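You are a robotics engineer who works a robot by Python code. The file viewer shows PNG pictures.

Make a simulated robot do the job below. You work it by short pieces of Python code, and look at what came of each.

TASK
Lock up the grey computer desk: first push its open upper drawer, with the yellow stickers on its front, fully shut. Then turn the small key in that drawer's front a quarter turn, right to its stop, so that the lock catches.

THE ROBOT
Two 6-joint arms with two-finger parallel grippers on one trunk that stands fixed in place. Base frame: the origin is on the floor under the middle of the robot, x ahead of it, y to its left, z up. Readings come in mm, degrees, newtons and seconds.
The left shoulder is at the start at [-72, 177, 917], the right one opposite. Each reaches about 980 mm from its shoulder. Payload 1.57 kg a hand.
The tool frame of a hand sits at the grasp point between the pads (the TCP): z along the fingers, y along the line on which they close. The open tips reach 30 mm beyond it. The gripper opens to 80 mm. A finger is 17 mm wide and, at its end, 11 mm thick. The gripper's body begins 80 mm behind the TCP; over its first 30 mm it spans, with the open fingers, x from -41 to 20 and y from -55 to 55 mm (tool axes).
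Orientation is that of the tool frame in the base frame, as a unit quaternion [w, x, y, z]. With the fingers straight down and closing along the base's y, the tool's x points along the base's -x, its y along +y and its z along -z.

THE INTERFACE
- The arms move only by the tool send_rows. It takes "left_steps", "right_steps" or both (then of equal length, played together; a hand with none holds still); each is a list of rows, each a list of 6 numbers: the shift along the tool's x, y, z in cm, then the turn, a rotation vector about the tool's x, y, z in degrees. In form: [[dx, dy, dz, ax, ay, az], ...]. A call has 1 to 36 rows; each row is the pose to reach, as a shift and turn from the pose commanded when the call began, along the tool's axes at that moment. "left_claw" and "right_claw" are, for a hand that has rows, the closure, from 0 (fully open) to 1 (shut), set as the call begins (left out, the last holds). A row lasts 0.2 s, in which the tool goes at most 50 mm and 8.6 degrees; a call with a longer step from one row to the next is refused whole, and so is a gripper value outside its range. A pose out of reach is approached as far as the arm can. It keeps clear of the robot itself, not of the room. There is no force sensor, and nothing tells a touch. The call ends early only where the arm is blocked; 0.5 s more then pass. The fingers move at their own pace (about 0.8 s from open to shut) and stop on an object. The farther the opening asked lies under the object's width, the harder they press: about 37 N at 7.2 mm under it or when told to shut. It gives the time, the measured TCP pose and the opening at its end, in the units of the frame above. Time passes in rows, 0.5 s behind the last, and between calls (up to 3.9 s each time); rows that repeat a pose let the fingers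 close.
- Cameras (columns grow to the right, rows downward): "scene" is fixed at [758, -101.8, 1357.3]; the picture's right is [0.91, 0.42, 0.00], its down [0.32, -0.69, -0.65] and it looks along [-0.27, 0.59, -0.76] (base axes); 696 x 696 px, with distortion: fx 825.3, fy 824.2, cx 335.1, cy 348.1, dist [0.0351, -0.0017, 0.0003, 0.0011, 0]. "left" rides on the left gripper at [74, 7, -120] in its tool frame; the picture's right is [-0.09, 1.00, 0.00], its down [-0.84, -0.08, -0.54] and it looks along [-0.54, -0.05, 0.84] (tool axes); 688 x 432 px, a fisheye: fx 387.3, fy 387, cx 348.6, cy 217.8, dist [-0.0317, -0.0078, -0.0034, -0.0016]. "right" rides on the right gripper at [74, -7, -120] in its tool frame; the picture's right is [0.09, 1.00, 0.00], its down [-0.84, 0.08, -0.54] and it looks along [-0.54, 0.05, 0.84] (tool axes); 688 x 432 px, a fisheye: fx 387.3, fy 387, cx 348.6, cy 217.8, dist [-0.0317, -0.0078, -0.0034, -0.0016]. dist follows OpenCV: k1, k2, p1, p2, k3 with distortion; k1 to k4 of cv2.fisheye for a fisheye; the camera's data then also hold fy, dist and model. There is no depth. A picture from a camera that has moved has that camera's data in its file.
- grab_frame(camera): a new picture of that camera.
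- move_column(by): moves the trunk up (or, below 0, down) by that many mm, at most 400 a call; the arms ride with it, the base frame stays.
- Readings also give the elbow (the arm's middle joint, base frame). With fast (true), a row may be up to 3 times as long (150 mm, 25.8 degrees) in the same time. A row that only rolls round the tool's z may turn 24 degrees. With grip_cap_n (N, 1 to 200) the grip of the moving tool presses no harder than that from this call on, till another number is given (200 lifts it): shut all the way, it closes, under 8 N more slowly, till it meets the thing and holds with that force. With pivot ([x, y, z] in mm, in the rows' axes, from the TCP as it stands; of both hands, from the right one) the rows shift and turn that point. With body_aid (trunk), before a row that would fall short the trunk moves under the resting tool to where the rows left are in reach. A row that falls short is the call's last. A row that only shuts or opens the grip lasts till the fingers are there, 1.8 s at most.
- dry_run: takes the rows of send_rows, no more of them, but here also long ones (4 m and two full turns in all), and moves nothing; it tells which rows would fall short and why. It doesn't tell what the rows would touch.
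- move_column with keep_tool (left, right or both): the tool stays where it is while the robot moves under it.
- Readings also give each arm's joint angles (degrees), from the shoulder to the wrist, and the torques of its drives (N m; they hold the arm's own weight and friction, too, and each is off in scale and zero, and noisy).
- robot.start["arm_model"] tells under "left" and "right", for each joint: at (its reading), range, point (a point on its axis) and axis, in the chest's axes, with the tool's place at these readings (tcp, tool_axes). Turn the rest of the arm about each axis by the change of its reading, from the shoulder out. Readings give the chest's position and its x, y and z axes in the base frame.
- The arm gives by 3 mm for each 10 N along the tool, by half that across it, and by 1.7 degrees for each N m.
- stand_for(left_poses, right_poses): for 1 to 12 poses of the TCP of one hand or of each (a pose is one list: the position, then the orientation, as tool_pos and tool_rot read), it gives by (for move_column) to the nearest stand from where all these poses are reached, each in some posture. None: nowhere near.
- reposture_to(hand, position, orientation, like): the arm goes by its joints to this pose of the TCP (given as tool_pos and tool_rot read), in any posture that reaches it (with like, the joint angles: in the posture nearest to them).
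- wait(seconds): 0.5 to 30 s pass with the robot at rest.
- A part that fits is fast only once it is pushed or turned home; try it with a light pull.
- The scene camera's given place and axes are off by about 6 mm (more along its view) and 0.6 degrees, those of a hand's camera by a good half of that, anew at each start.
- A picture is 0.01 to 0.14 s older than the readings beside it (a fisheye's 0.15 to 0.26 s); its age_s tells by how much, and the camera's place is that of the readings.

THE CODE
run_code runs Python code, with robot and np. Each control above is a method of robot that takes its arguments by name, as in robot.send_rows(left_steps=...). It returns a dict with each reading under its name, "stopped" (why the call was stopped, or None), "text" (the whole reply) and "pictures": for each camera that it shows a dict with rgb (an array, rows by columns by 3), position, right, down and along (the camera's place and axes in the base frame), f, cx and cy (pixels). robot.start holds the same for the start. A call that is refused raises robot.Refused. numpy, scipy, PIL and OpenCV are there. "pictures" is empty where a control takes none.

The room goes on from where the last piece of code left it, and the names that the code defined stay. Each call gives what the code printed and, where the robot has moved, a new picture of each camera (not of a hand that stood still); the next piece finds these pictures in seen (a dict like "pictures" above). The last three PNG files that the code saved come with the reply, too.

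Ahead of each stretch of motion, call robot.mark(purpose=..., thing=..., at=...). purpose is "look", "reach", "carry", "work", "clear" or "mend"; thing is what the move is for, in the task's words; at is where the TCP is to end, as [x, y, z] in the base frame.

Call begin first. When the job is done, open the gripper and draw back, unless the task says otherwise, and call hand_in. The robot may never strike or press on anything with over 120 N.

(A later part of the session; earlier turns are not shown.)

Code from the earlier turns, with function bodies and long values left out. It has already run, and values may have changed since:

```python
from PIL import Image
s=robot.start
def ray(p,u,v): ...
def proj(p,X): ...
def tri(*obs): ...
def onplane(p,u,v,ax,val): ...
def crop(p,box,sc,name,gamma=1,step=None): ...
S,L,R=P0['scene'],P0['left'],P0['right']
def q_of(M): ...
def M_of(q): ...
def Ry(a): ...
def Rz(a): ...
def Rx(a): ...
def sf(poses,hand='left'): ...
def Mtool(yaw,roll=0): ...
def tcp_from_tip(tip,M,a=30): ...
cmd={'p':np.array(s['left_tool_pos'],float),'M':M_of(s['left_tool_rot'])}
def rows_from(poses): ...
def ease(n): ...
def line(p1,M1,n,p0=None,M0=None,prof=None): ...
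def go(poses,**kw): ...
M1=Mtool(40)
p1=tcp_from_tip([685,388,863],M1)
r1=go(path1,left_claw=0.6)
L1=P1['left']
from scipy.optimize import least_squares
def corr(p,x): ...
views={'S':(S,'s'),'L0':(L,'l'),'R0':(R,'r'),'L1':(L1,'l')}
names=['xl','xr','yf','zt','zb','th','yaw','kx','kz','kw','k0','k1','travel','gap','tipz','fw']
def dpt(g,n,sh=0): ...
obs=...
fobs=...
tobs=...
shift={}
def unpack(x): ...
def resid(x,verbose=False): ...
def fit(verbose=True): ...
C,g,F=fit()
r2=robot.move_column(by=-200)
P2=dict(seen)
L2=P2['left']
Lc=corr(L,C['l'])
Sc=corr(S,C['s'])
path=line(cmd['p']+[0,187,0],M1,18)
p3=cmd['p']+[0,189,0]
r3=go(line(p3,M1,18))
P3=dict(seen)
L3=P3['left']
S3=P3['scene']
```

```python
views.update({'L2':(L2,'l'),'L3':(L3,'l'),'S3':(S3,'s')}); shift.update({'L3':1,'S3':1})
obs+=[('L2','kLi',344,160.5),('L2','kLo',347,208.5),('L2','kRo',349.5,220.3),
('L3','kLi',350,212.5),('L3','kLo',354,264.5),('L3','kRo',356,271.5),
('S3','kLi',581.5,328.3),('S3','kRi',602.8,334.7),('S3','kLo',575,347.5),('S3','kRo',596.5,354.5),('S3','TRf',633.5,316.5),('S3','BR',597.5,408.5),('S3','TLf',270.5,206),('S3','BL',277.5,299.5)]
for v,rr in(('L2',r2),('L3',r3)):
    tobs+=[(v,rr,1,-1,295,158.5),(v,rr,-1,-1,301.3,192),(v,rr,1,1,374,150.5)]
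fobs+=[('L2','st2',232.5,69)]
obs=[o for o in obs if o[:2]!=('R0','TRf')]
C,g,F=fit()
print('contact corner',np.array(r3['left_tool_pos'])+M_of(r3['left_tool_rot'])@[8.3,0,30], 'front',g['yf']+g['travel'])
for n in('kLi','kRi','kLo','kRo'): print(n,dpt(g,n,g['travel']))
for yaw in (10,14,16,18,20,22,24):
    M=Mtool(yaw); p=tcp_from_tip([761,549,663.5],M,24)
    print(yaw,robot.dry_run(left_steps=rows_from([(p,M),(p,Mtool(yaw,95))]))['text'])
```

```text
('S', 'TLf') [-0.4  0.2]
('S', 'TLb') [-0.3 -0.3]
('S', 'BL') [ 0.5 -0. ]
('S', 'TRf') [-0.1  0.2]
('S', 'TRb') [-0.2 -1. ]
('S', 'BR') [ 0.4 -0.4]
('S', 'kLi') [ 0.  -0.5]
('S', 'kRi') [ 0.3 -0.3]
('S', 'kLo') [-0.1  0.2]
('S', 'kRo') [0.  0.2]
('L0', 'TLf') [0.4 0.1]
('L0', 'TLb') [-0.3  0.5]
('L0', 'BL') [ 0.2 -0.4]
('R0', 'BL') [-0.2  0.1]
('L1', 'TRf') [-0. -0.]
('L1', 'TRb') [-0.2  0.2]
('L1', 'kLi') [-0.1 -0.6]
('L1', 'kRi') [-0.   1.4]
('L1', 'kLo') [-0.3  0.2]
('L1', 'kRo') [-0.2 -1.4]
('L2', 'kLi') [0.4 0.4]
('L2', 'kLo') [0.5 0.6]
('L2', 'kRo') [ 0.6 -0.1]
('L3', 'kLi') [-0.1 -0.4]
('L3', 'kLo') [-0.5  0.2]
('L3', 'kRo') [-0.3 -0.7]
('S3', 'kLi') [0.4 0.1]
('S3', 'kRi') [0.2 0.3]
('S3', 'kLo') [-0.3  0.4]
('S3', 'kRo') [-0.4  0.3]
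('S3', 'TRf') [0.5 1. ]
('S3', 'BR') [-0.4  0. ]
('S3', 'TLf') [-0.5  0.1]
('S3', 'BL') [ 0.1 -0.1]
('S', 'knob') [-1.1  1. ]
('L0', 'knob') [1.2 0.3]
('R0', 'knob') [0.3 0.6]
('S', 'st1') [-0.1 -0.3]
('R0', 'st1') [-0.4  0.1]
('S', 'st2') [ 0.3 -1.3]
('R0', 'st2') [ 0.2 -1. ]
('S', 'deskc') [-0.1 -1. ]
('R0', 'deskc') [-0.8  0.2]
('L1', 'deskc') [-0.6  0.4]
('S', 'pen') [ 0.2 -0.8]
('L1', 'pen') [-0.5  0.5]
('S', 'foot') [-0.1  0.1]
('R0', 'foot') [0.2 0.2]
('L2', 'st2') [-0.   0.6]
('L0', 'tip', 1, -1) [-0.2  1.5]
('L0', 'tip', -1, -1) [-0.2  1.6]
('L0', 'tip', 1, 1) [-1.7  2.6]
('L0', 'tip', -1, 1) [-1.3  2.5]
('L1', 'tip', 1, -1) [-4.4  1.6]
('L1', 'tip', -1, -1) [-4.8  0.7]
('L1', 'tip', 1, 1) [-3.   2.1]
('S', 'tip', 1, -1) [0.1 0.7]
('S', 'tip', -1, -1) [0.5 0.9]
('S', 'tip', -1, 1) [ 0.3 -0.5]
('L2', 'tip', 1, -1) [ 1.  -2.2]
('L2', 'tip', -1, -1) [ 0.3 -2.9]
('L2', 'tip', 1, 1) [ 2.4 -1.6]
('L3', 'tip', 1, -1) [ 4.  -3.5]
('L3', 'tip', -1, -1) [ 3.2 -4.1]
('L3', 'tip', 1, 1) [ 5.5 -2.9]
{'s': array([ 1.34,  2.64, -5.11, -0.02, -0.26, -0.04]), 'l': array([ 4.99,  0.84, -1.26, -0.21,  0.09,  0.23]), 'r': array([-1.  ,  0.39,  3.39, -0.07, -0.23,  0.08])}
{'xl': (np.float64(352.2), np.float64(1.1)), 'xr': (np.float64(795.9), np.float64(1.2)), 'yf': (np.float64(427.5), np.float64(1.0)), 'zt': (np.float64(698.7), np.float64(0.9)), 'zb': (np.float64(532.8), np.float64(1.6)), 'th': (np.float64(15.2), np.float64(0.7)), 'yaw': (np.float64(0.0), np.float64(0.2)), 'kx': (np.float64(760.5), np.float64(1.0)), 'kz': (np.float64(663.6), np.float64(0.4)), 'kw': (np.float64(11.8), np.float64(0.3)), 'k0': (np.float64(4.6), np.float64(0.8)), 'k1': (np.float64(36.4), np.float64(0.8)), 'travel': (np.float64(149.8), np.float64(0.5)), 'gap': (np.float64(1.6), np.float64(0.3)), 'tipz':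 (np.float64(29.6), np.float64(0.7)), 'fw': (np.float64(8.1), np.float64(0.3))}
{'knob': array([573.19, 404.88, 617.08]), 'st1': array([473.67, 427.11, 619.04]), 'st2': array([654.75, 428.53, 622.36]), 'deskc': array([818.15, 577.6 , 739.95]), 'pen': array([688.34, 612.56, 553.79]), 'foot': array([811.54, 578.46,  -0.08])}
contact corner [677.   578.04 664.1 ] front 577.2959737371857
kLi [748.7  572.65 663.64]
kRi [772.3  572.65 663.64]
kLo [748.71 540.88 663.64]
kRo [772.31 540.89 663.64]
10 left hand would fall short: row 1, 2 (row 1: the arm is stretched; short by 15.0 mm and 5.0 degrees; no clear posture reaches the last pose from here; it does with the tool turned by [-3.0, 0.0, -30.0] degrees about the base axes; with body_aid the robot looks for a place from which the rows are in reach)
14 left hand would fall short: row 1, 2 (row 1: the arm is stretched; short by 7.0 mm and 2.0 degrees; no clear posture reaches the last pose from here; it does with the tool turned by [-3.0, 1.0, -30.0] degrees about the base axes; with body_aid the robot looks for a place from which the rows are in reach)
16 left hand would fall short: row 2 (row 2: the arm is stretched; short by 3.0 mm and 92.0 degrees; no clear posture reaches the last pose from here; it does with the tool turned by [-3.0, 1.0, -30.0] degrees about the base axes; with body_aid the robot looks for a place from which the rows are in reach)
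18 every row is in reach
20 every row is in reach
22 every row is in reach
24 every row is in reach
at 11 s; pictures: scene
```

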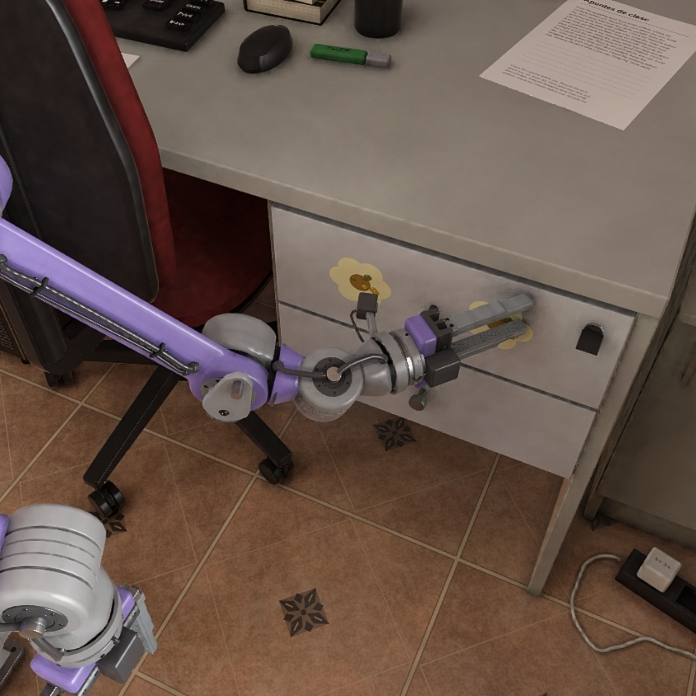

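```python
for pp,rr in((L,s),(L1,r1),(L2,r2),(L3,r3)):
    M=M_of(rr['left_tool_rot']);p=np.array(rr['left_tool_pos'])
    with np.printoptions(precision=4): print(M.T@(pp['position']-p),M.T@pp['right'],M.T@pp['down'],M.T@pp['along'])
fr=robot.grab_frame(camera='left'); print(fr['text'],fr['pictures']['left']['position'],L3['position'])
M0=M_of(s['left_tool_rot'])
mount={k:M0.T@L[k] for k in('right','down','along')}
def fixed(pp,rr):
    M=M_of(rr['left_tool_rot']);q=dict(pp)
    q['position']=np.array(rr['left_tool_pos'])+M@[74,7,-120]
    for k in mount:q[k]=M@mount[k]
    return q
views_given=dict(views)
for v,pp,rr in(('L0',L,s),('L1',L1,r1),('L2',L2,r2),('L3',L3,r3)): views[v]=(fixed(pp,rr),'l')
C,g,F=fit()
for n in('kLi','kRi','kLo','kRo'): print(n,dpt(g,n,g['travel']))
```

```text
[  74.8    7.4 -119.7] [-0.0916  0.9958 -0.0005] [-0.8365 -0.0772 -0.5424] [-0.5401 -0.0493  0.8401]
[  74.4443    8.2    -120.1295] [-0.0913  0.9958 -0.0018] [-0.8372 -0.0777 -0.5413] [-0.5392 -0.0481  0.8409]
[  73.272     6.1562 -120.9468] [-0.0914  0.9959  0.0008] [-0.8373 -0.0763 -0.5414] [-0.539  -0.0502  0.8408]
[  73.131     4.9    -121.1879] [-0.0922  0.9958  0.0008] [-0.8365 -0.077  -0.5425] [-0.5401 -0.0508  0.8401]
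taken [529.7 504.8 669. ] [529.7 504.8 669. ]
('S', 'TLf') [-0.4  0.2]
('S', 'TLb') [-0.4 -0.1]
('S', 'BL') [0.1 0. ]
('S', 'TRf') [-0.2  0.3]
('S', 'TRb') [-0.3 -0.6]
('S', 'BR') [ 0.3 -0. ]
('S', 'kLi') [-0.  -0.4]
('S', 'kRi') [ 0.2 -0.3]
('S', 'kLo') [-0.  -0.1]
('S', 'kRo') [ 0.  -0.1]
('L0', 'TLf') [0.7 0.1]
('L0', 'TLb') [-0.1  0.4]
('L0', 'BL') [-0.5 -0.4]
('R0', 'BL') [-0.1  0.2]
('L1', 'TRf') [ 0.3 -0.3]
('L1', 'TRb') [-0.1  0. ]
('L1', 'kLi') [-0.3 -0.7]
('L1', 'kRi') [-0.   1.4]
('L1', 'kLo') [-0.2  0.2]
('L1', 'kRo') [ 0.1 -1.3]
('L2', 'kLi') [0.9 0.3]
('L2', 'kLo') [1.5 0.6]
('L2', 'kRo') [ 1.4 -0.1]
('L3', 'kLi') [-1.3 -0. ]
('L3', 'kLo') [-1.3  0.6]
('L3', 'kRo') [-1.2 -0.3]
('S3', 'kLi') [ 0.5 -0.1]
('S3', 'kRi') [0.2 0.1]
('S3', 'kLo') [-0.1 -0.1]
('S3', 'kRo') [-0.2 -0.3]
('S3', 'TRf') [0.5 0.9]
('S3', 'BR') [-0.4 -0.1]
('S3', 'TLf') [0.  0.1]
('S3', 'BL') [ 0.2 -0.2]
('S', 'knob') [-1.3  1.2]
('L0', 'knob') [1.7 0.8]
('R0', 'knob') [0.3 0.3]
('S', 'st1') [-0.1 -0.3]
('R0', 'st1') [-0.4  0.1]
('S', 'st2') [ 0.2 -1. ]
('R0', 'st2') [ 0.2 -0.8]
('S', 'deskc') [-0.1 -0.2]
('R0', 'deskc') [-1.   0.2]
('L1', 'deskc') [-0.1 -0.3]
('S', 'pen') [ 0.2 -0.6]
('L1', 'pen') [-0.4  0.4]
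('S', 'foot') [-0.1  0.4]
('R0', 'foot') [0.8 0.1]
('L2', 'st2') [-0.   0.5]
('L0', 'tip', 1, -1) [ 0.7 -0.1]
('L0', 'tip', -1, -1) [1.  0.6]
('L0', 'tip', 1, 1) [-0.4 -0.4]
('L0', 'tip', -1, 1) [0.1 0. ]
('L1', 'tip', 1, -1) [ 0.  -0.1]
('L1', 'tip', -1, -1) [-0.3 -0.3]
('L1', 'tip', 1, 1) [0.1 0. ]
('S', 'tip', 1, -1) [0.2 0.8]
('S', 'tip', -1, -1) [0.5 1. ]
('S', 'tip', -1, 1) [0.1 0.5]
('L2', 'tip', 1, -1) [ 0.  -0.1]
('L2', 'tip', -1, -1) [-0.3 -0.3]
('L2', 'tip', 1, 1) [0.1 0. ]
('L3', 'tip', 1, -1) [ 0.  -0.1]
('L3', 'tip', -1, -1) [-0.3 -0.3]
('L3', 'tip', 1, 1) [0.1 0. ]
{'s': array([ 0.5 ,  5.59, -3.72,  0.25, -0.17, -0.14]), 'l': array([ 3.75,  0.74,  1.36, -0.16,  0.34,  0.66]), 'r': array([-0.58,  0.82,  3.53, -0.06, -0.11,  0.18])}
{'xl': (np.float64(352.9), np.float64(1.1)), 'xr': (np.float64(795.6), np.float64(1.2)), 'yf': (np.float64(428.1), np.float64(1.0)), 'zt': (np.float64(699.7), np.float64(0.9)), 'zb': (np.float64(535.0), np.float64(1.6)), 'th': (np.float64(14.9), np.float64(0.7)), 'yaw': (np.float64(0.0), np.float64(0.2)), 'kx': (np.float64(760.3), np.float64(1.0)), 'kz': (np.float64(665.1), np.float64(0.5)), 'kw': (np.float64(11.7), np.float64(0.3)), 'k0': (np.float64(4.6), np.float64(0.8)), 'k1': (np.float64(36.1), np.float64(0.8)), 'travel': (np.float64(150.7), np.float64(0.5)), 'gap': (np.float64(0.9), np.float64(0.2)), 'tipz': (np.float64(29.5), np.float64(0.7)), 'fw': (np.float64(8.1), np.float64(0.2))}
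{'knob': array([573.19, 405.7 , 618.15]), 'st1': array([474.06, 428.13, 620.35]), 'st2': array([654.89, 428.81, 624.25]), 'deskc': array([817.92, 576.8 , 741.64]), 'pen': array([688.61, 609.8 , 560.13]), 'foot': array([811.64, 583.69,   0.01])}
kLi [748.45 574.14 665.08]
kRi [771.95 574.15 665.08]
kLo [748.46 542.71 665.08]
kRo [771.96 542.72 665.08]
at 11 s; pictures: none, as the robot has not moved
```

```python
YAW=22
M4=Mtool(YAW); cross=np.array([760.4,551.,664.5]); p4=cross-22*M4[:,2]
n=10; u=ease(n); t=np.arange(1,n+1)/n
tip0=cmd['p']+30*cmd['M'][:,2]; tip1=p4+30*M4[:,2]
uy=np.clip(t/0.5,0,1); uy=uy*uy*(3-2*uy)
ux=np.clip((t-0.1)/0.9,0,1); ux=ux*ux*(3-2*ux)
path4=[]
for a,b in zip(ux,uy):
    M=Mtool(40+(YAW-40)*a); tip=tip0+(tip1-tip0)*[a,b,a]; path4.append((tip-30*M[:,2],M))
d=robot.dry_run(left_steps=rows_from(path4+[(p4,Mtool(YAW,r)) for r in range(12,100,12)]))['text']; print(d,p4)
assert 'every row' in d
robot.mark(purpose='reach',thing='small key',at=[float(x) for x in p4])
r4=go(path4)
```

```text
every row is in reach [752.16 530.6  664.5 ]
clock: 13.2
left_tool_pos: [750.0, 530.0, 662.9]
left_tool_rot: [0.137, 0.135, 0.694, 0.694]
left_grip_width: 31.5
left_joint angles: [11.9, 66.3, 0.0, 92.8, -96.2, 56.7, 16.5]
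left_joint torques: [1.42, -21.99, 0.75, -11.72, -0.9, 0.09, -0.03]
left_elbow: [275.3, 238.1, 778.5]
right_tool_pos: [472.5, 42.6, 605.0]
right_tool_rot: [0.0, 0.0, 1.0, 0.0]
right_grip_width: 79.9
right_joint angles: [-24.3, 22.4, 0.0, 105.9, -5.9, 77.2, 24.9]
right_joint torques: [-3.91, -17.66, 0.94, -8.25, 0.49, 0.0, -0.29]
right_elbow: [137.8, -122.5, 998.2]
left joints allow a turn about the tool's z of: [180.0, -150.0]
trunk travel left (down, up): [0.0, 328.0]
chest position: [-84.2, -0.1, 725.1]
chest axes: [[0.9703, 0.0, -0.242], [0.0, 1.0, 0.0], [0.242, 0.0, 0.9703]]
err [-2.16 -0.6  -1.6 ] rot err [-0.03 -0.17 -0.16]
at 13 s; pictures: scene, left
```

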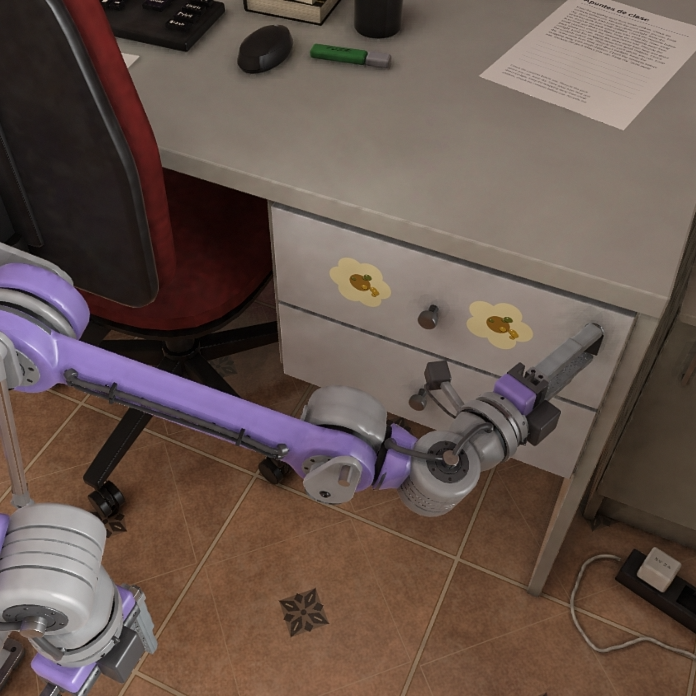

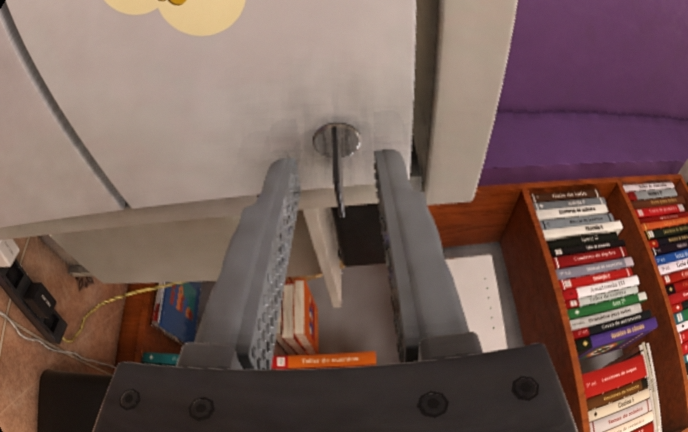

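```python
P4=dict(seen); L4=P4['left']; S4=P4['scene']
crop(L4,(280,110,400,230),9,'a.png',0.8,10)
crop(S4,(545,295,645,385),10,'b.png',0.6,10)
M=M_of(r4['left_tool_rot']);p=np.array(r4['left_tool_pos'])
print(M.T@(L4['position']-p))
Lc=corr(fixed(L4,r4),C['l'])
for n in('kLi','kRi','kLo','kRo'): print(n,proj(Lc,dpt(g,n,g['travel'])))
```

```text
[  73.94    8.47 -119.77]
kLi [337.24 123.09]
kRi [342.42 159.79]
kLo [339.54 177.58]
kRo [345.18 213.37]
at 13 s; pictures: a.png, b.png
```

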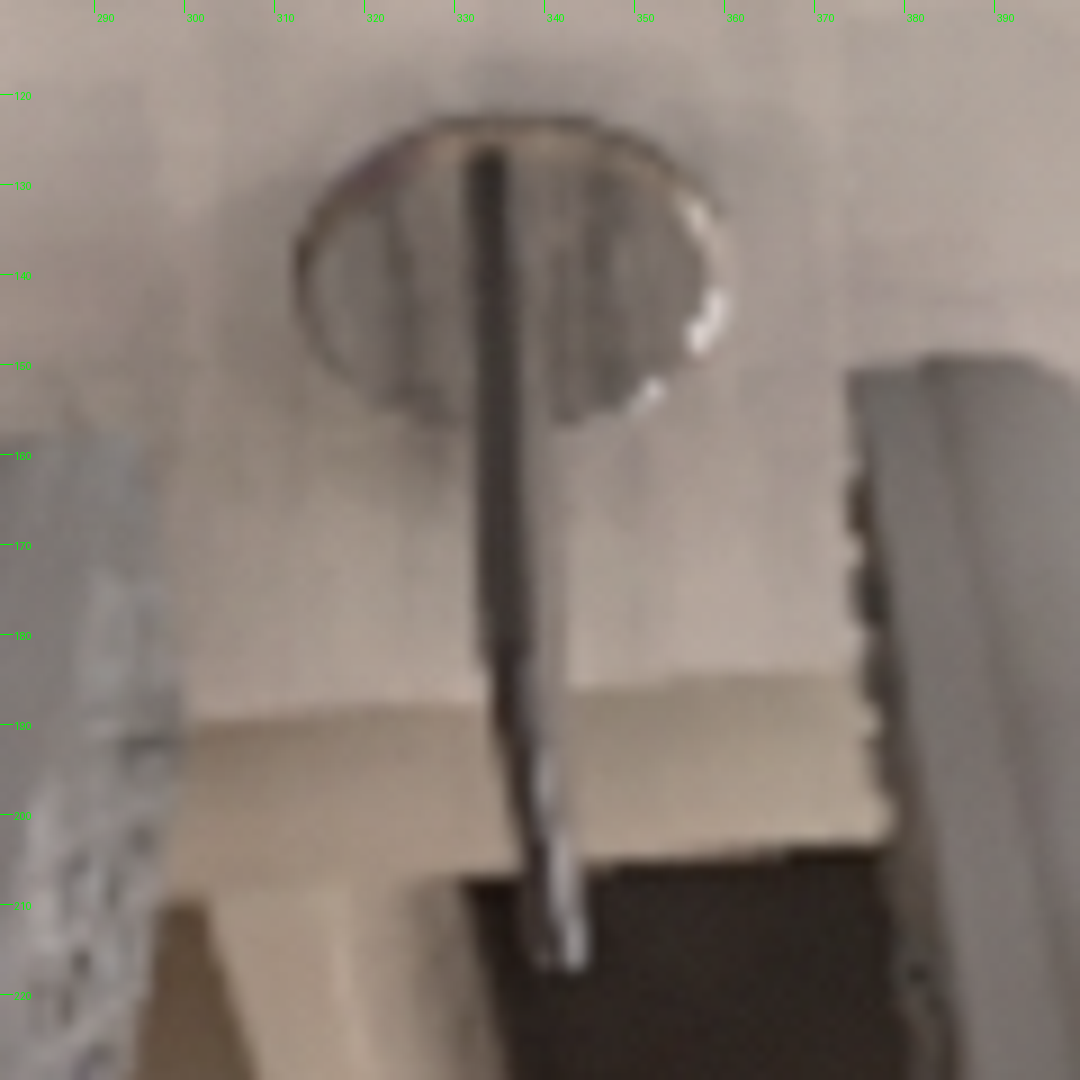

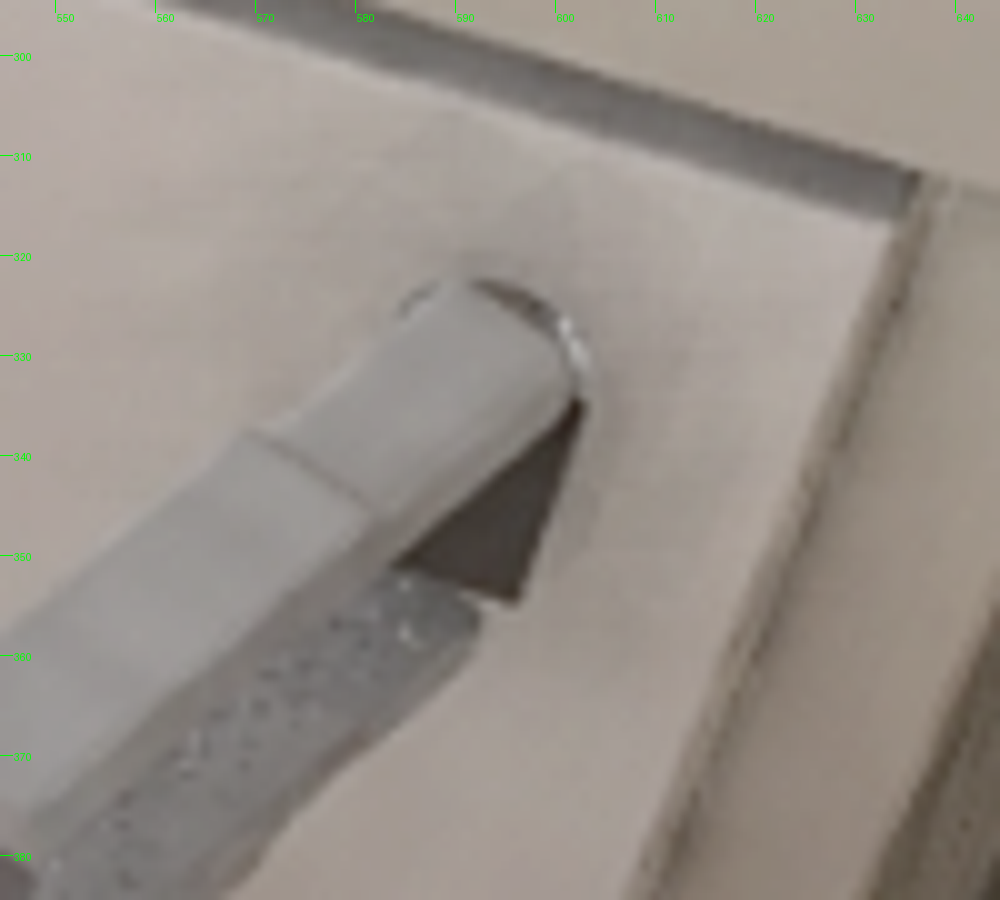

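```python
views['L4']=(fixed(L4,r4),'l'); shift['L4']=1
obs+=[('L4','kLi',333.3,126),('L4','kLo',335.5,182),('L4','kRo',341.5,217)]
tobs+=[('S',r4,-1,-1,592.5,356),('S',r4,-1,1,602.5,334)]
RR={'L0':s,'L1':r1,'L2':r2,'L3':r3,'L4':r4}
base_views=dict(views); base_tobs=list(tobs)
def resid2(y):
    global tobs
    x=y[:-15]; D=y[-15:].reshape(5,3); rr2={}
    for (v,rr),d in zip(RR.items(),D):
        q=dict(base_views[v][0]); q['position']=q['position']+d; views[v]=(q,'l')
        rr2[id(rr)]={**rr,'left_tool_pos':np.array(rr['left_tool_pos'])+d}
    tobs=[(a,rr2[id(rr)],*rest) for a,rr,*rest in base_tobs]
    return np.r_[resid(x),D.ravel()/1.2]
y0=np.r_[C['s'],C['l'],C['r'],[g[n] for n in names],np.ravel(list(F.values())),np.zeros(15)]
o=least_squares(resid2,y0,loss='soft_l1',f_scale=1.5); resid2(o.x)
C,g,F=unpack(o.x[:-15]); D=o.x[-15:].reshape(5,3); print(C,D,{k:round(float(v),1) for k,v in g.items()})
M=M_of(r4['left_tool_rot']);p=np.array(r4['left_tool_pos'])+D[4]
Kp={n:dpt(g,n,g['travel']) for n in('kLi','kRi','kLo','kRo')}
Lc=corr(views['L4'][0],C['l'])
for n,X in Kp.items(): print(n,X,M.T@(X-p),proj(Lc,X))
want=(Kp['kLo']+Kp['kRo'])/2+[0,9,0]
have=p+22*M[:,2]
print('crossing wanted',want,'have',have,'delta',want-have)
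```

```text
{'s': array([ 0.22,  3.05, -2.65,  0.06, -0.18, -0.08]), 'l': array([ 4.1 ,  0.65,  1.3 , -0.12,  0.26,  0.34]), 'r': array([-0.51,  0.73,  3.61, -0.06, -0.16,  0.12])} [[ 0.16  0.48  0.17]
 [-1.06  0.3   0.01]
 [ 0.36 -0.68  0.24]
 [ 0.07 -0.95 -1.36]
 [ 0.    1.07  1.05]] {'xl': 352.7, 'xr': 795.0, 'yf': 427.9, 'zt': 699.2, 'zb': 534.0, 'th': 15.1, 'yaw': 0.0, 'kx': 759.7, 'kz': 664.6, 'kw': 11.7, 'k0': 4.9, 'k1': 36.3, 'travel': 150.3, 'gap': 1.0, 'tipz': 29.8, 'fw': 8.2}
kLi [748.01 573.27 664.6 ] [17.77  0.68 38.33] [333.91 126.06]
kRi [771.35 573.27 664.6 ] [-3.84  0.61 47.14] [339.31 162.66]
kLo [748.02 541.83 664.6 ] [5.9  0.66 9.21] [335.31 181.6 ]
kRo [771.36 541.83 664.6 ] [-15.72   0.6   18.03] [341.33 217.11]
crossing wanted [759.69 550.83 664.6 ] have [758.31 551.44 663.96] delta [ 1.38 -0.61  0.64]
at 13 s; pictures: none, as the robot has not moved
```

```python
p5=cmd['p']+[1.4,-0.3,0.6]
robot.mark(purpose='reach',thing='small key',at=[float(x) for x in p5])
r5=go([(p5,M4)]*4,left_claw=1.0,grip_cap_n=20)
assert r5['left_grip_width']<5
robot.mark(purpose='work',thing='small key',at=[float(x) for x in p5])
r6=go([(p5,Mtool(YAW,24*u)) for u in ease(5)])
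```

```text
clock: 14.4
left_tool_pos: [754.4, 530.5, 666.1]
left_tool_rot: [0.136, 0.135, 0.695, 0.693]
left_grip_width: 7.2
left_joint angles: [11.9, 67.0, 0.0, 91.9, -96.2, 56.7, 16.4]
left_joint torques: [1.87, -22.42, 0.56, -12.26, -0.92, 0.12, -0.03]
left_elbow: [273.3, 242.7, 773.9]
right_tool_pos: [472.5, 42.7, 605.0]
right_tool_rot: [0.0, 0.0, 1.0, 0.0]
right_grip_width: 79.9
right_joint angles: [-24.3, 22.4, 0.0, 105.9, -5.9, 77.2, 24.9]
right_joint torques: [-3.48, -18.25, 1.55, -8.84, 0.47, -0.01, -0.36]
right_elbow: [137.8, -122.5, 998.2]
left joints allow a turn about the tool's z of: [180.0, -150.0]
trunk travel left (down, up): [0.0, 328.0]
chest position: [-84.1, -0.1, 725.1]
chest axes: [[0.9703, 0.0, -0.2421], [0.0, 1.0, 0.0], [0.2421, 0.0, 0.9703]]
err [0.84 0.2  1.  ] rot err [ 0.14 -0.1  -0.11]
Traceback (most recent call last):
  File "code21", line 5, in <module>
    assert r5['left_grip_width']<5
           ^^^^^^^^^^^^^^^^^^^^^^^
AssertionError
at 14 s; pictures: scene, left
```

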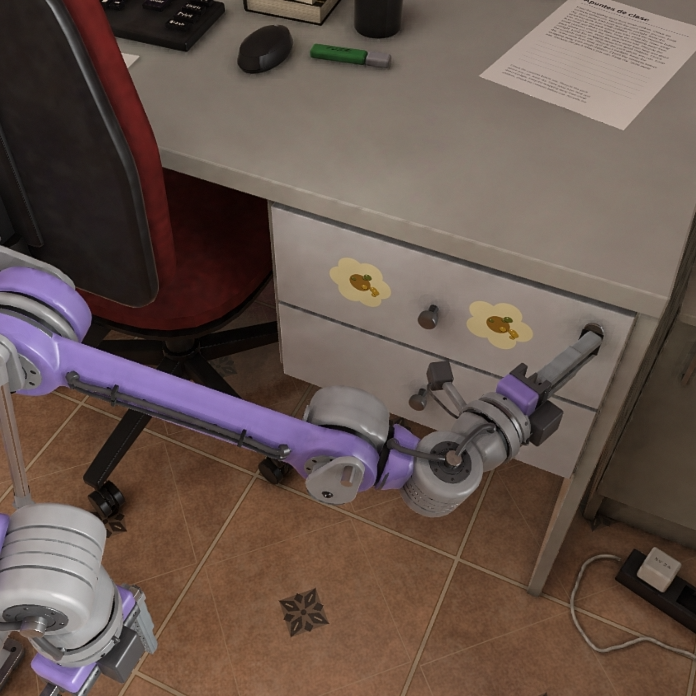

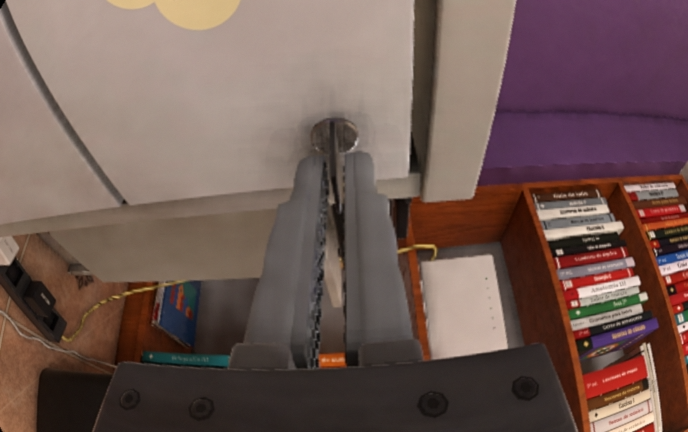

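```python
fr=robot.grab_frame(camera='left'); print({k:v for k,v in fr.items() if k!='pictures'})
L5=fr['pictures']['left']
crop(L5,(280,105,400,225),9,'a.png',0.8,10)
crop(seen['left'],(280,105,400,225),9,'b.png',0.8,10)
```

```text
{'stopped': None, 'text': 'taken', 'taken': ''}
at 14 s; pictures: a.png, b.png
```

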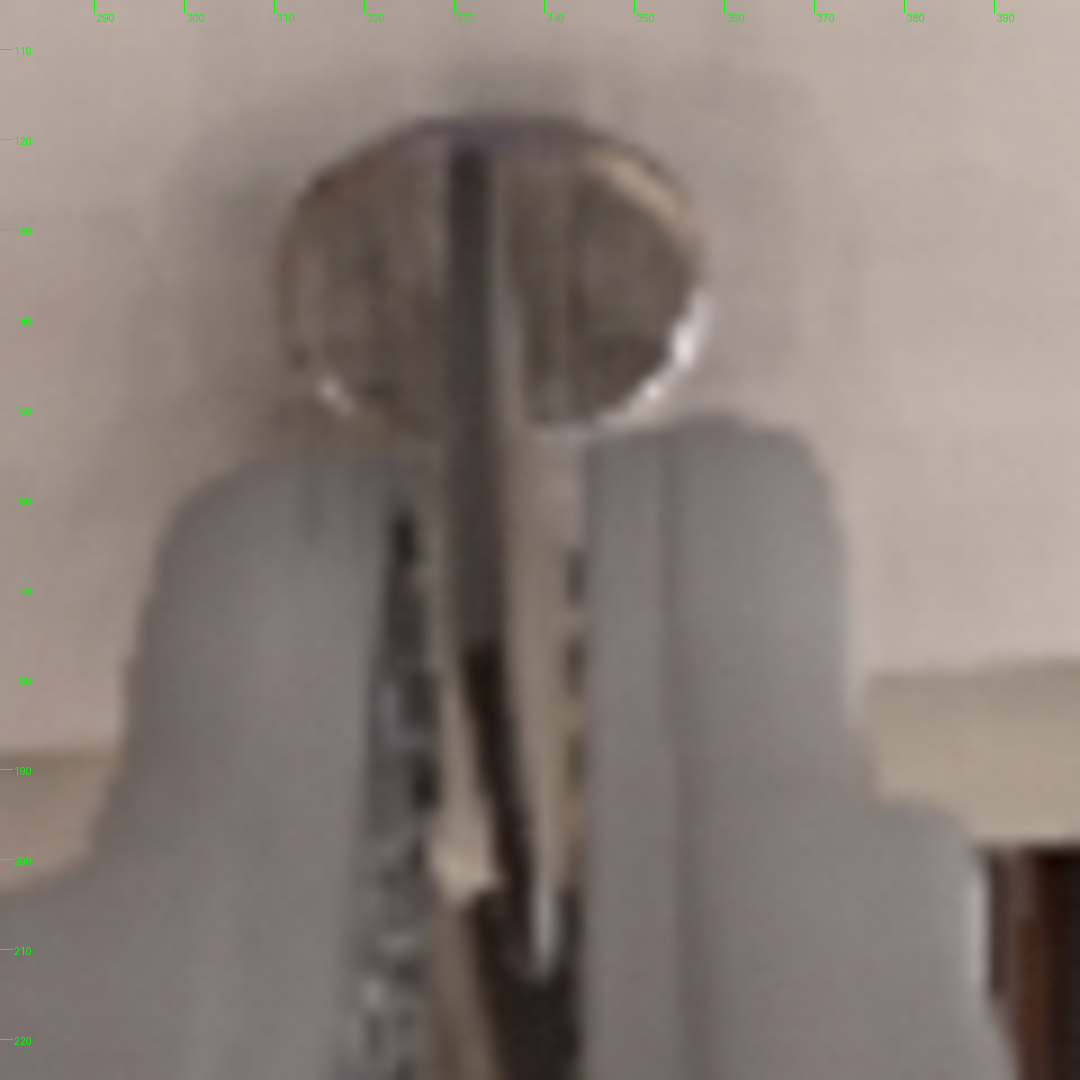

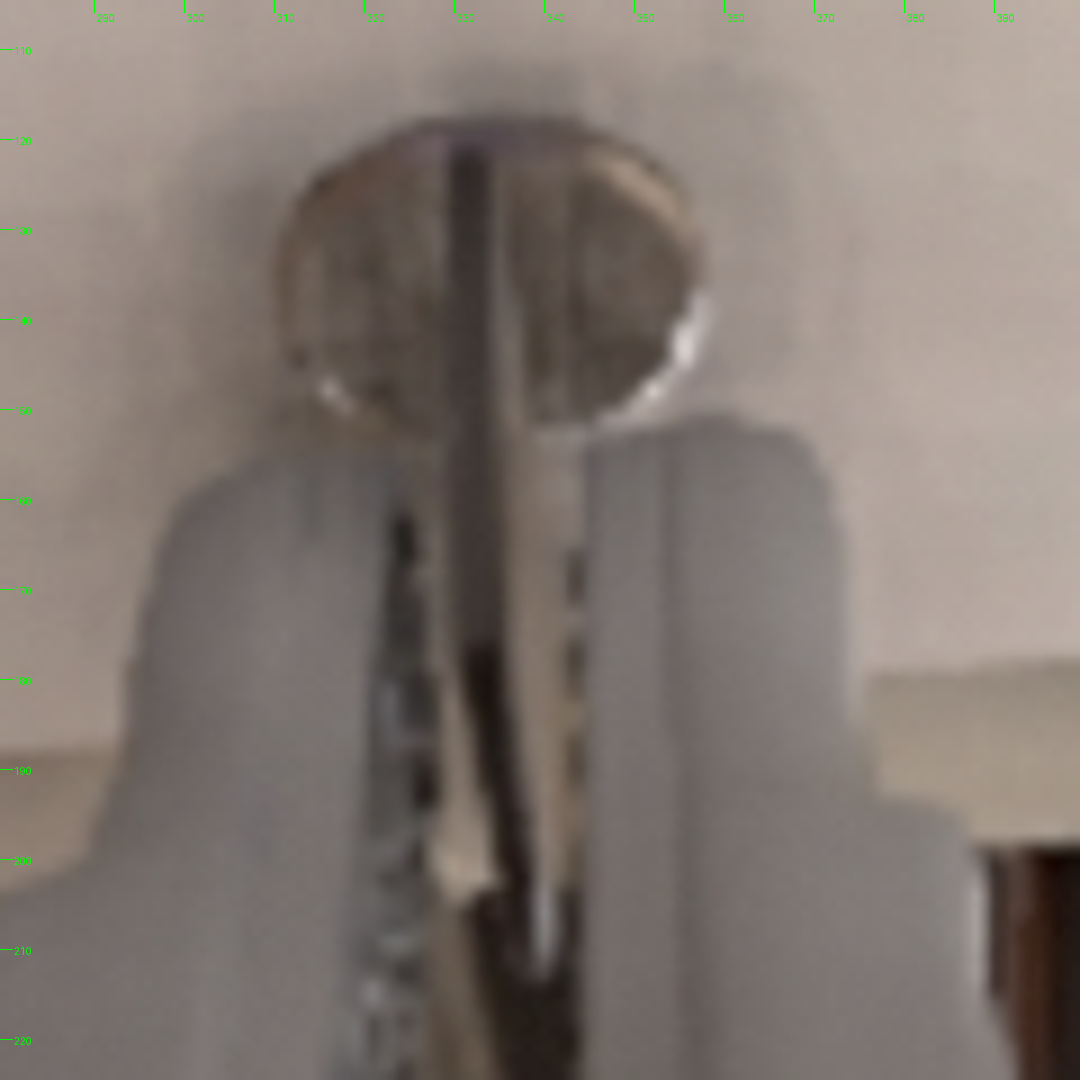

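```python
robot.mark(purpose='work',thing='small key',at=[float(x) for x in p5])
r6=go([(p5,Mtool(YAW,24*u)) for u in ease(5)])
L6=robot.grab_frame(camera='left')['pictures']['left']
crop(L6,(270,95,410,235),8,'a.png',0.8,10)
```

```text
clock: 15.8
left_tool_pos: [754.0, 530.6, 666.0]
left_tool_rot: [-0.006, 0.271, 0.653, 0.707]
left_grip_width: 9.7
left_joint angles: [11.9, 67.1, 0.0, 91.9, -96.2, 56.8, -6.6]
left_joint torques: [1.62, -22.02, 0.56, -11.4, -1.16, -0.18, -0.39]
left_elbow: [278.7, 242.9, 771.9]
right_tool_pos: [472.2, 42.5, 605.2]
right_tool_rot: [0.0, 0.0, 1.0, 0.0]
right_grip_width: 79.9
right_joint angles: [-24.3, 22.4, 0.0, 105.9, -5.9, 77.2, 24.9]
right_joint torques: [-4.16, -18.56, 1.16, -8.38, 0.4, -0.05, -0.34]
right_elbow: [137.8, -122.5, 998.2]
left joints allow a turn about the tool's z of: [160.0, -180.0]
trunk travel left (down, up): [0.0, 328.0]
chest position: [-84.5, -0.3, 725.1]
chest axes: [[0.9704, 0.0001, -0.2415], [0.0, 1.0, 0.0003], [0.2415, -0.0003, 0.9704]]
err [0.44 0.3  0.9 ] rot err [-0.02 -0.05 -0.97]
at 16 s; pictures: scene, left, a.png
```

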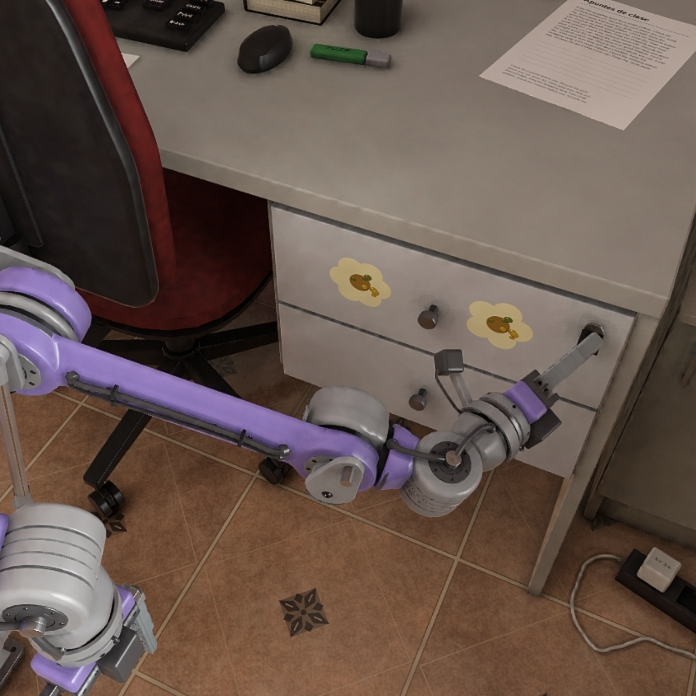

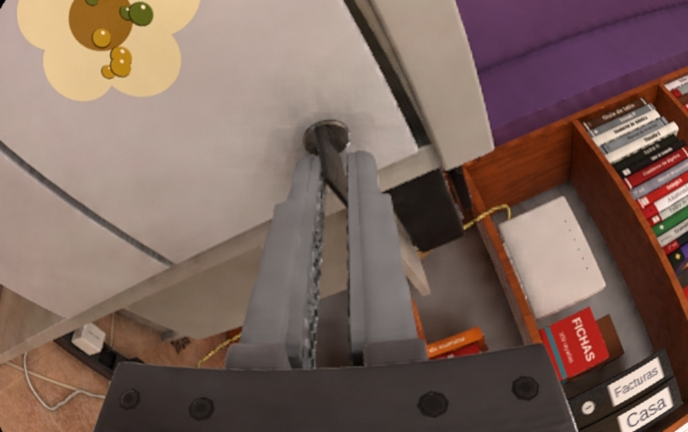

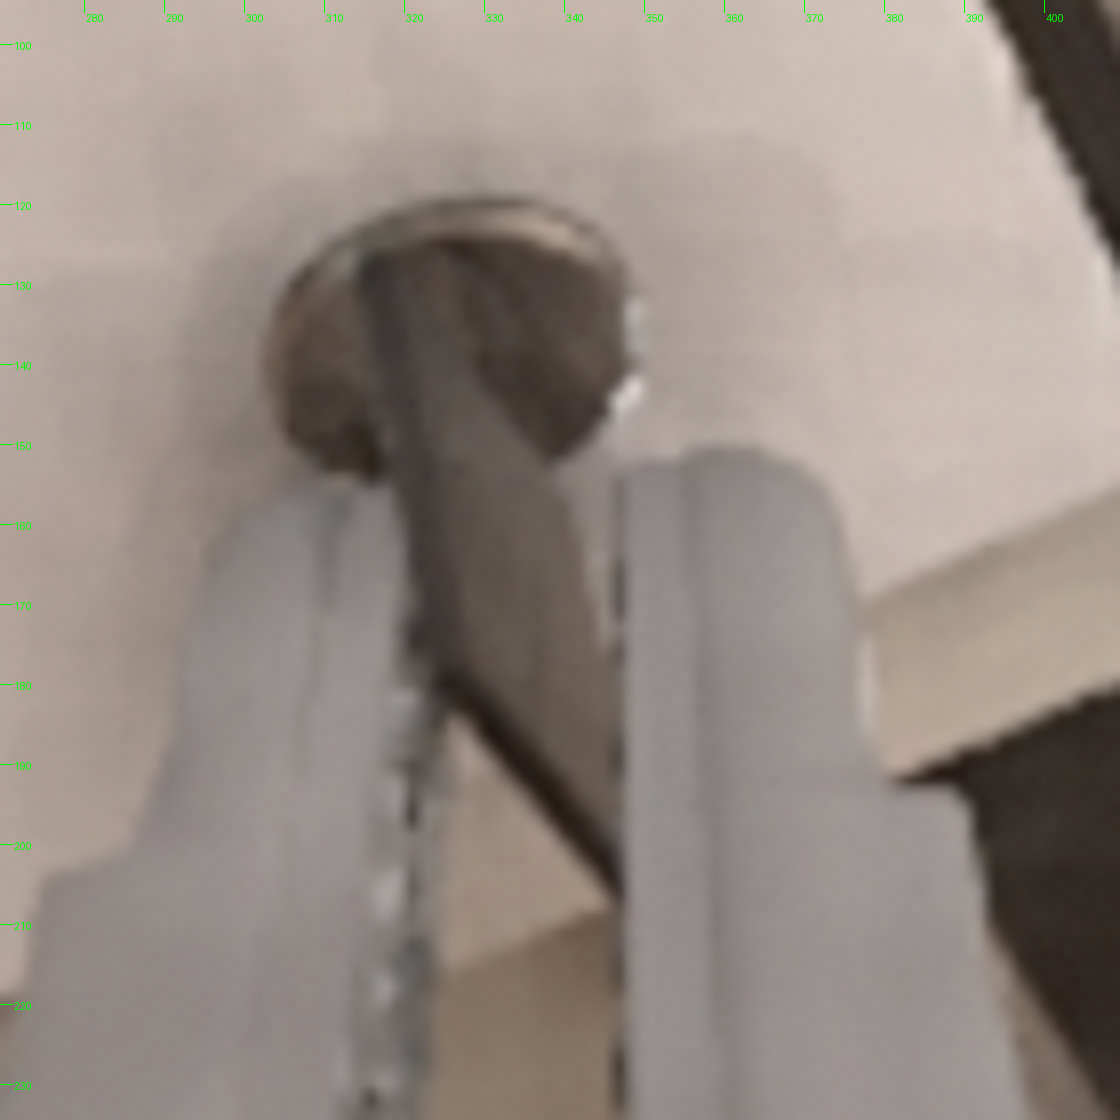

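```python
S6=seen['scene']
crop(S6,(555,300,645,380),11,'b.png',0.6,10)
def keypts(th,t=0):
    c=np.array([g['kx'],g['yf']+g['travel'],g['kz']]); out={}
    for n,(sx,yy) in {'kLi':(-1,g['k0']),'kRi':(1,g['k0']),'kLo':(-1,g['k1']),'kRo':(1,g['k1'])}.items():
        out[n]=c+Ry(th)@np.array([sx*g['kw'],-yy,t])
    return out
Lc=corr(fixed(L6,r6),C['l'])
for th in (-5,0,5,10,20): print(th,{n:proj(Lc,X).round(1) for n,X in keypts(th).items()})
a=np.hstack([S3['rgb'][290:430,560:660],S4['rgb'][290:430,560:660],S6['rgb'][290:430,560:660]])
Image.fromarray(a).resize((1500,700),Image.BICUBIC).save('c.png')
```

```text
-5 {'kLi': array([307.3, 127.2]), 'kRi': array([336.4, 156.8]), 'kLo': array([316.7, 179.6]), 'kRo': array([349. , 208.4])}
0 {'kLi': array([309.3, 126.1]), 'kRi': array([334.6, 157.8]), 'kLo': array([319. , 178.3]), 'kRo': array([346.9, 209.5])}
5 {'kLi': array([311.4, 125. ]), 'kRi': array([332.6, 158.7]), 'kLo': array([321.4, 177.2]), 'kRo': array([344.7, 210.4])}
10 {'kLi': array([313.5, 124.1]), 'kRi': array([330.6, 159.5]), 'kLo': array([324. , 176.2]), 'kRo': array([342.4, 211.3])}
20 {'kLi': array([318.1, 122.8]), 'kRi': array([326.4, 160.7]), 'kLo': array([329.3, 174.7]), 'kRo': array([337.7, 212.6])}
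at 16 s; pictures: b.png, c.png
```

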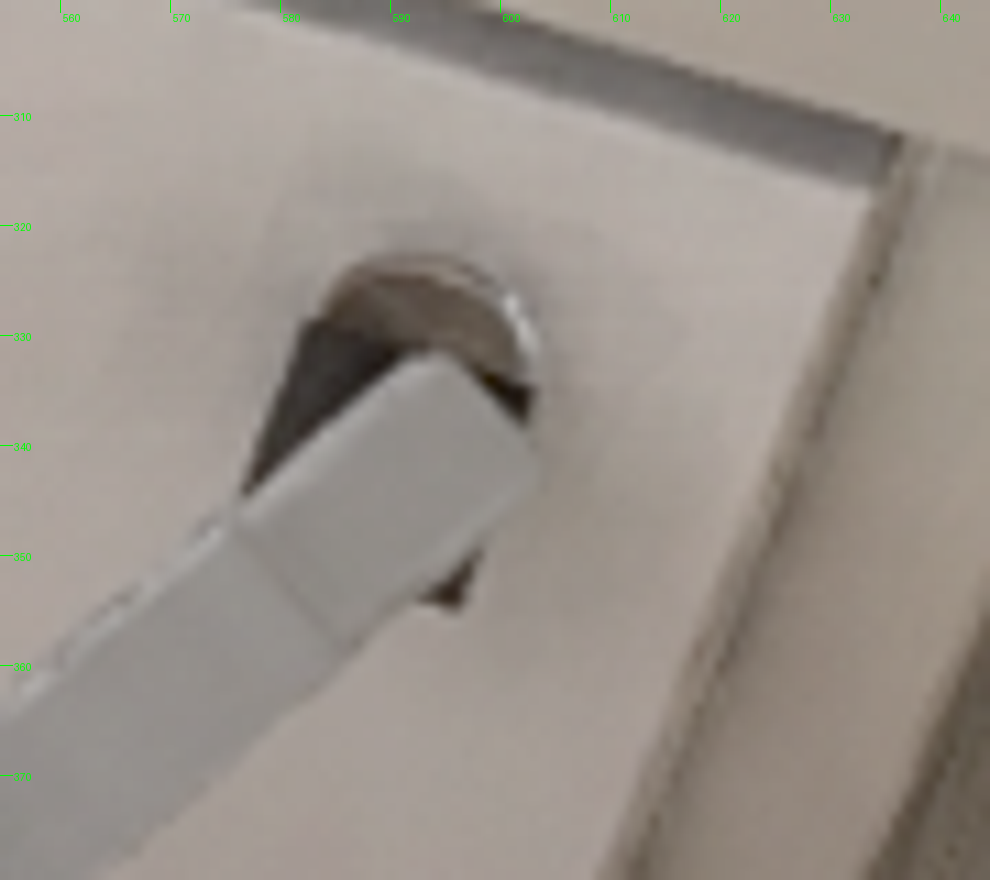

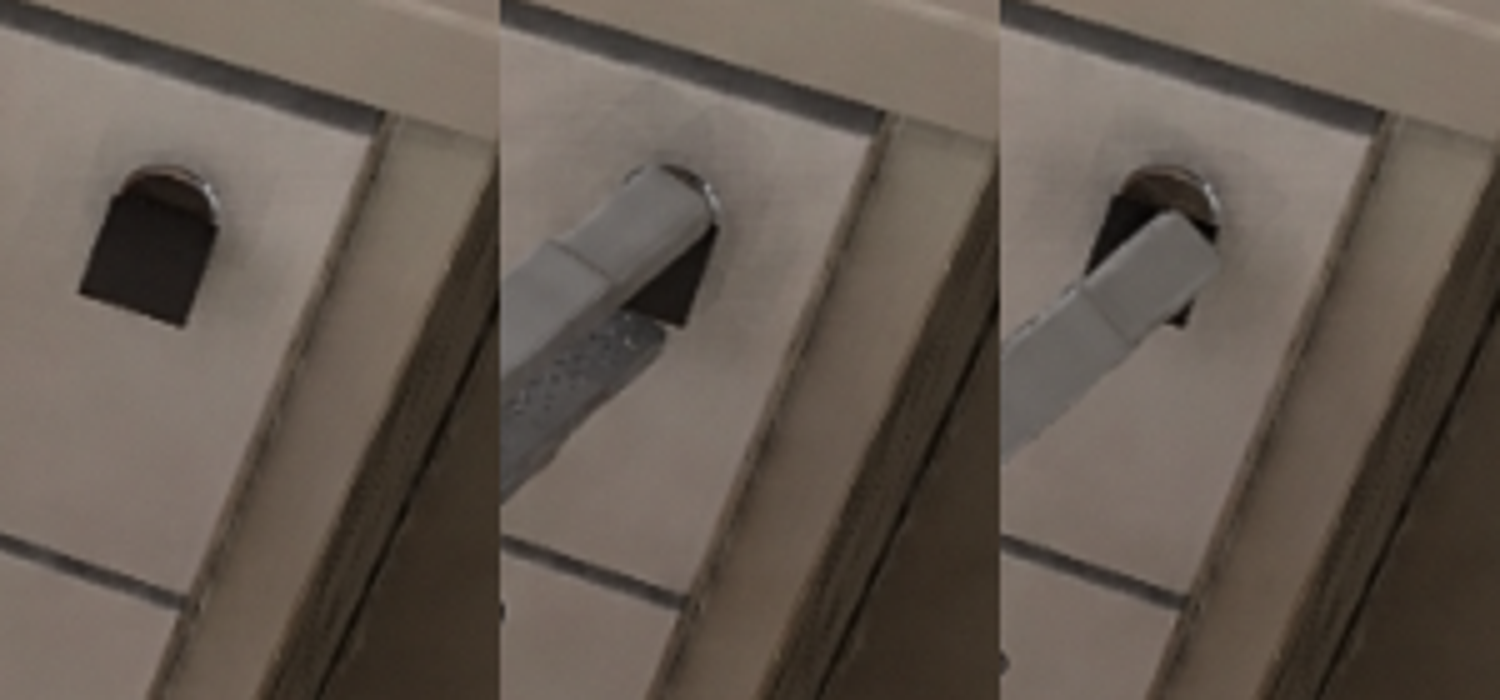

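```python
robot.mark(purpose='work',thing='small key',at=[float(x) for x in p5])
r7=go([(p5,Mtool(YAW,24-48*u)) for u in ease(8)])
L7=robot.grab_frame(camera='left')['pictures']['left']; S7=robot.grab_frame(camera='scene')['pictures']['scene']
crop(L7,(270,95,410,235),8,'a.png',0.8,10)
crop(S7,(555,300,645,380),11,'b.png',0.6,10)
Lc=corr(fixed(L7,r7),C['l'])
for th in (0,-10,-20,-25): print(th,{n:proj(Lc,X).round(1) for n,X in keypts(th).items()})
```

```text
clock: 17.8
left_tool_pos: [754.7, 530.2, 666.1]
left_tool_rot: [0.276, -0.007, 0.702, 0.657]
left_grip_width: 5.0
left_joint angles: [11.8, 67.5, 0.0, 92.0, -97.3, 57.0, 40.4]
left_joint torques: [1.59, -22.19, 0.62, -11.25, -0.06, -0.04, 0.13]
left_elbow: [277.1, 241.3, 771.7]
right_tool_pos: [472.4, 42.6, 605.1]
right_tool_rot: [0.0, 0.0, 1.0, 0.0]
right_grip_width: 79.9
right_joint angles: [-24.3, 22.4, 0.0, 105.9, -5.9, 77.2, 24.9]
right_joint torques: [-3.78, -18.01, 0.42, -8.4, 0.39, -0.01, -0.37]
right_elbow: [137.8, -122.5, 998.2]
left joints allow a turn about the tool's z of: [210.0, -130.0]
trunk travel left (down, up): [0.0, 328.0]
chest position: [-84.3, -0.2, 725.1]
chest axes: [[0.9703, 0.0, -0.2419], [0.0, 1.0, 0.0002], [0.2419, -0.0002, 0.9703]]
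err [ 1.14 -0.1   1.  ] rot err [-0.7  -0.54  0.64]
0 {'kLi': array([347.8, 117.4]), 'kRi': array([333.1, 153.4]), 'kLo': array([339.4, 171.7]), 'kRo': array([323.8, 207. ])}
-10 {'kLi': array([343.1, 116.4]), 'kRi': array([337.4, 154.3]), 'kLo': array([334. , 170.5]), 'kRo': array([328.7, 208. ])}
-20 {'kLi': array([338.3, 116. ]), 'kRi': array([341.8, 154.7]), 'kLo': array([328.5, 170. ]), 'kRo': array([333.6, 208.5])}
-25 {'kLi': array([336., 116.]), 'kRi': array([343.9, 154.7]), 'kLo': array([325.8, 170. ]), 'kRo': array([336. , 208.6])}
at 18 s; pictures: scene, left, a.png, b.png
```

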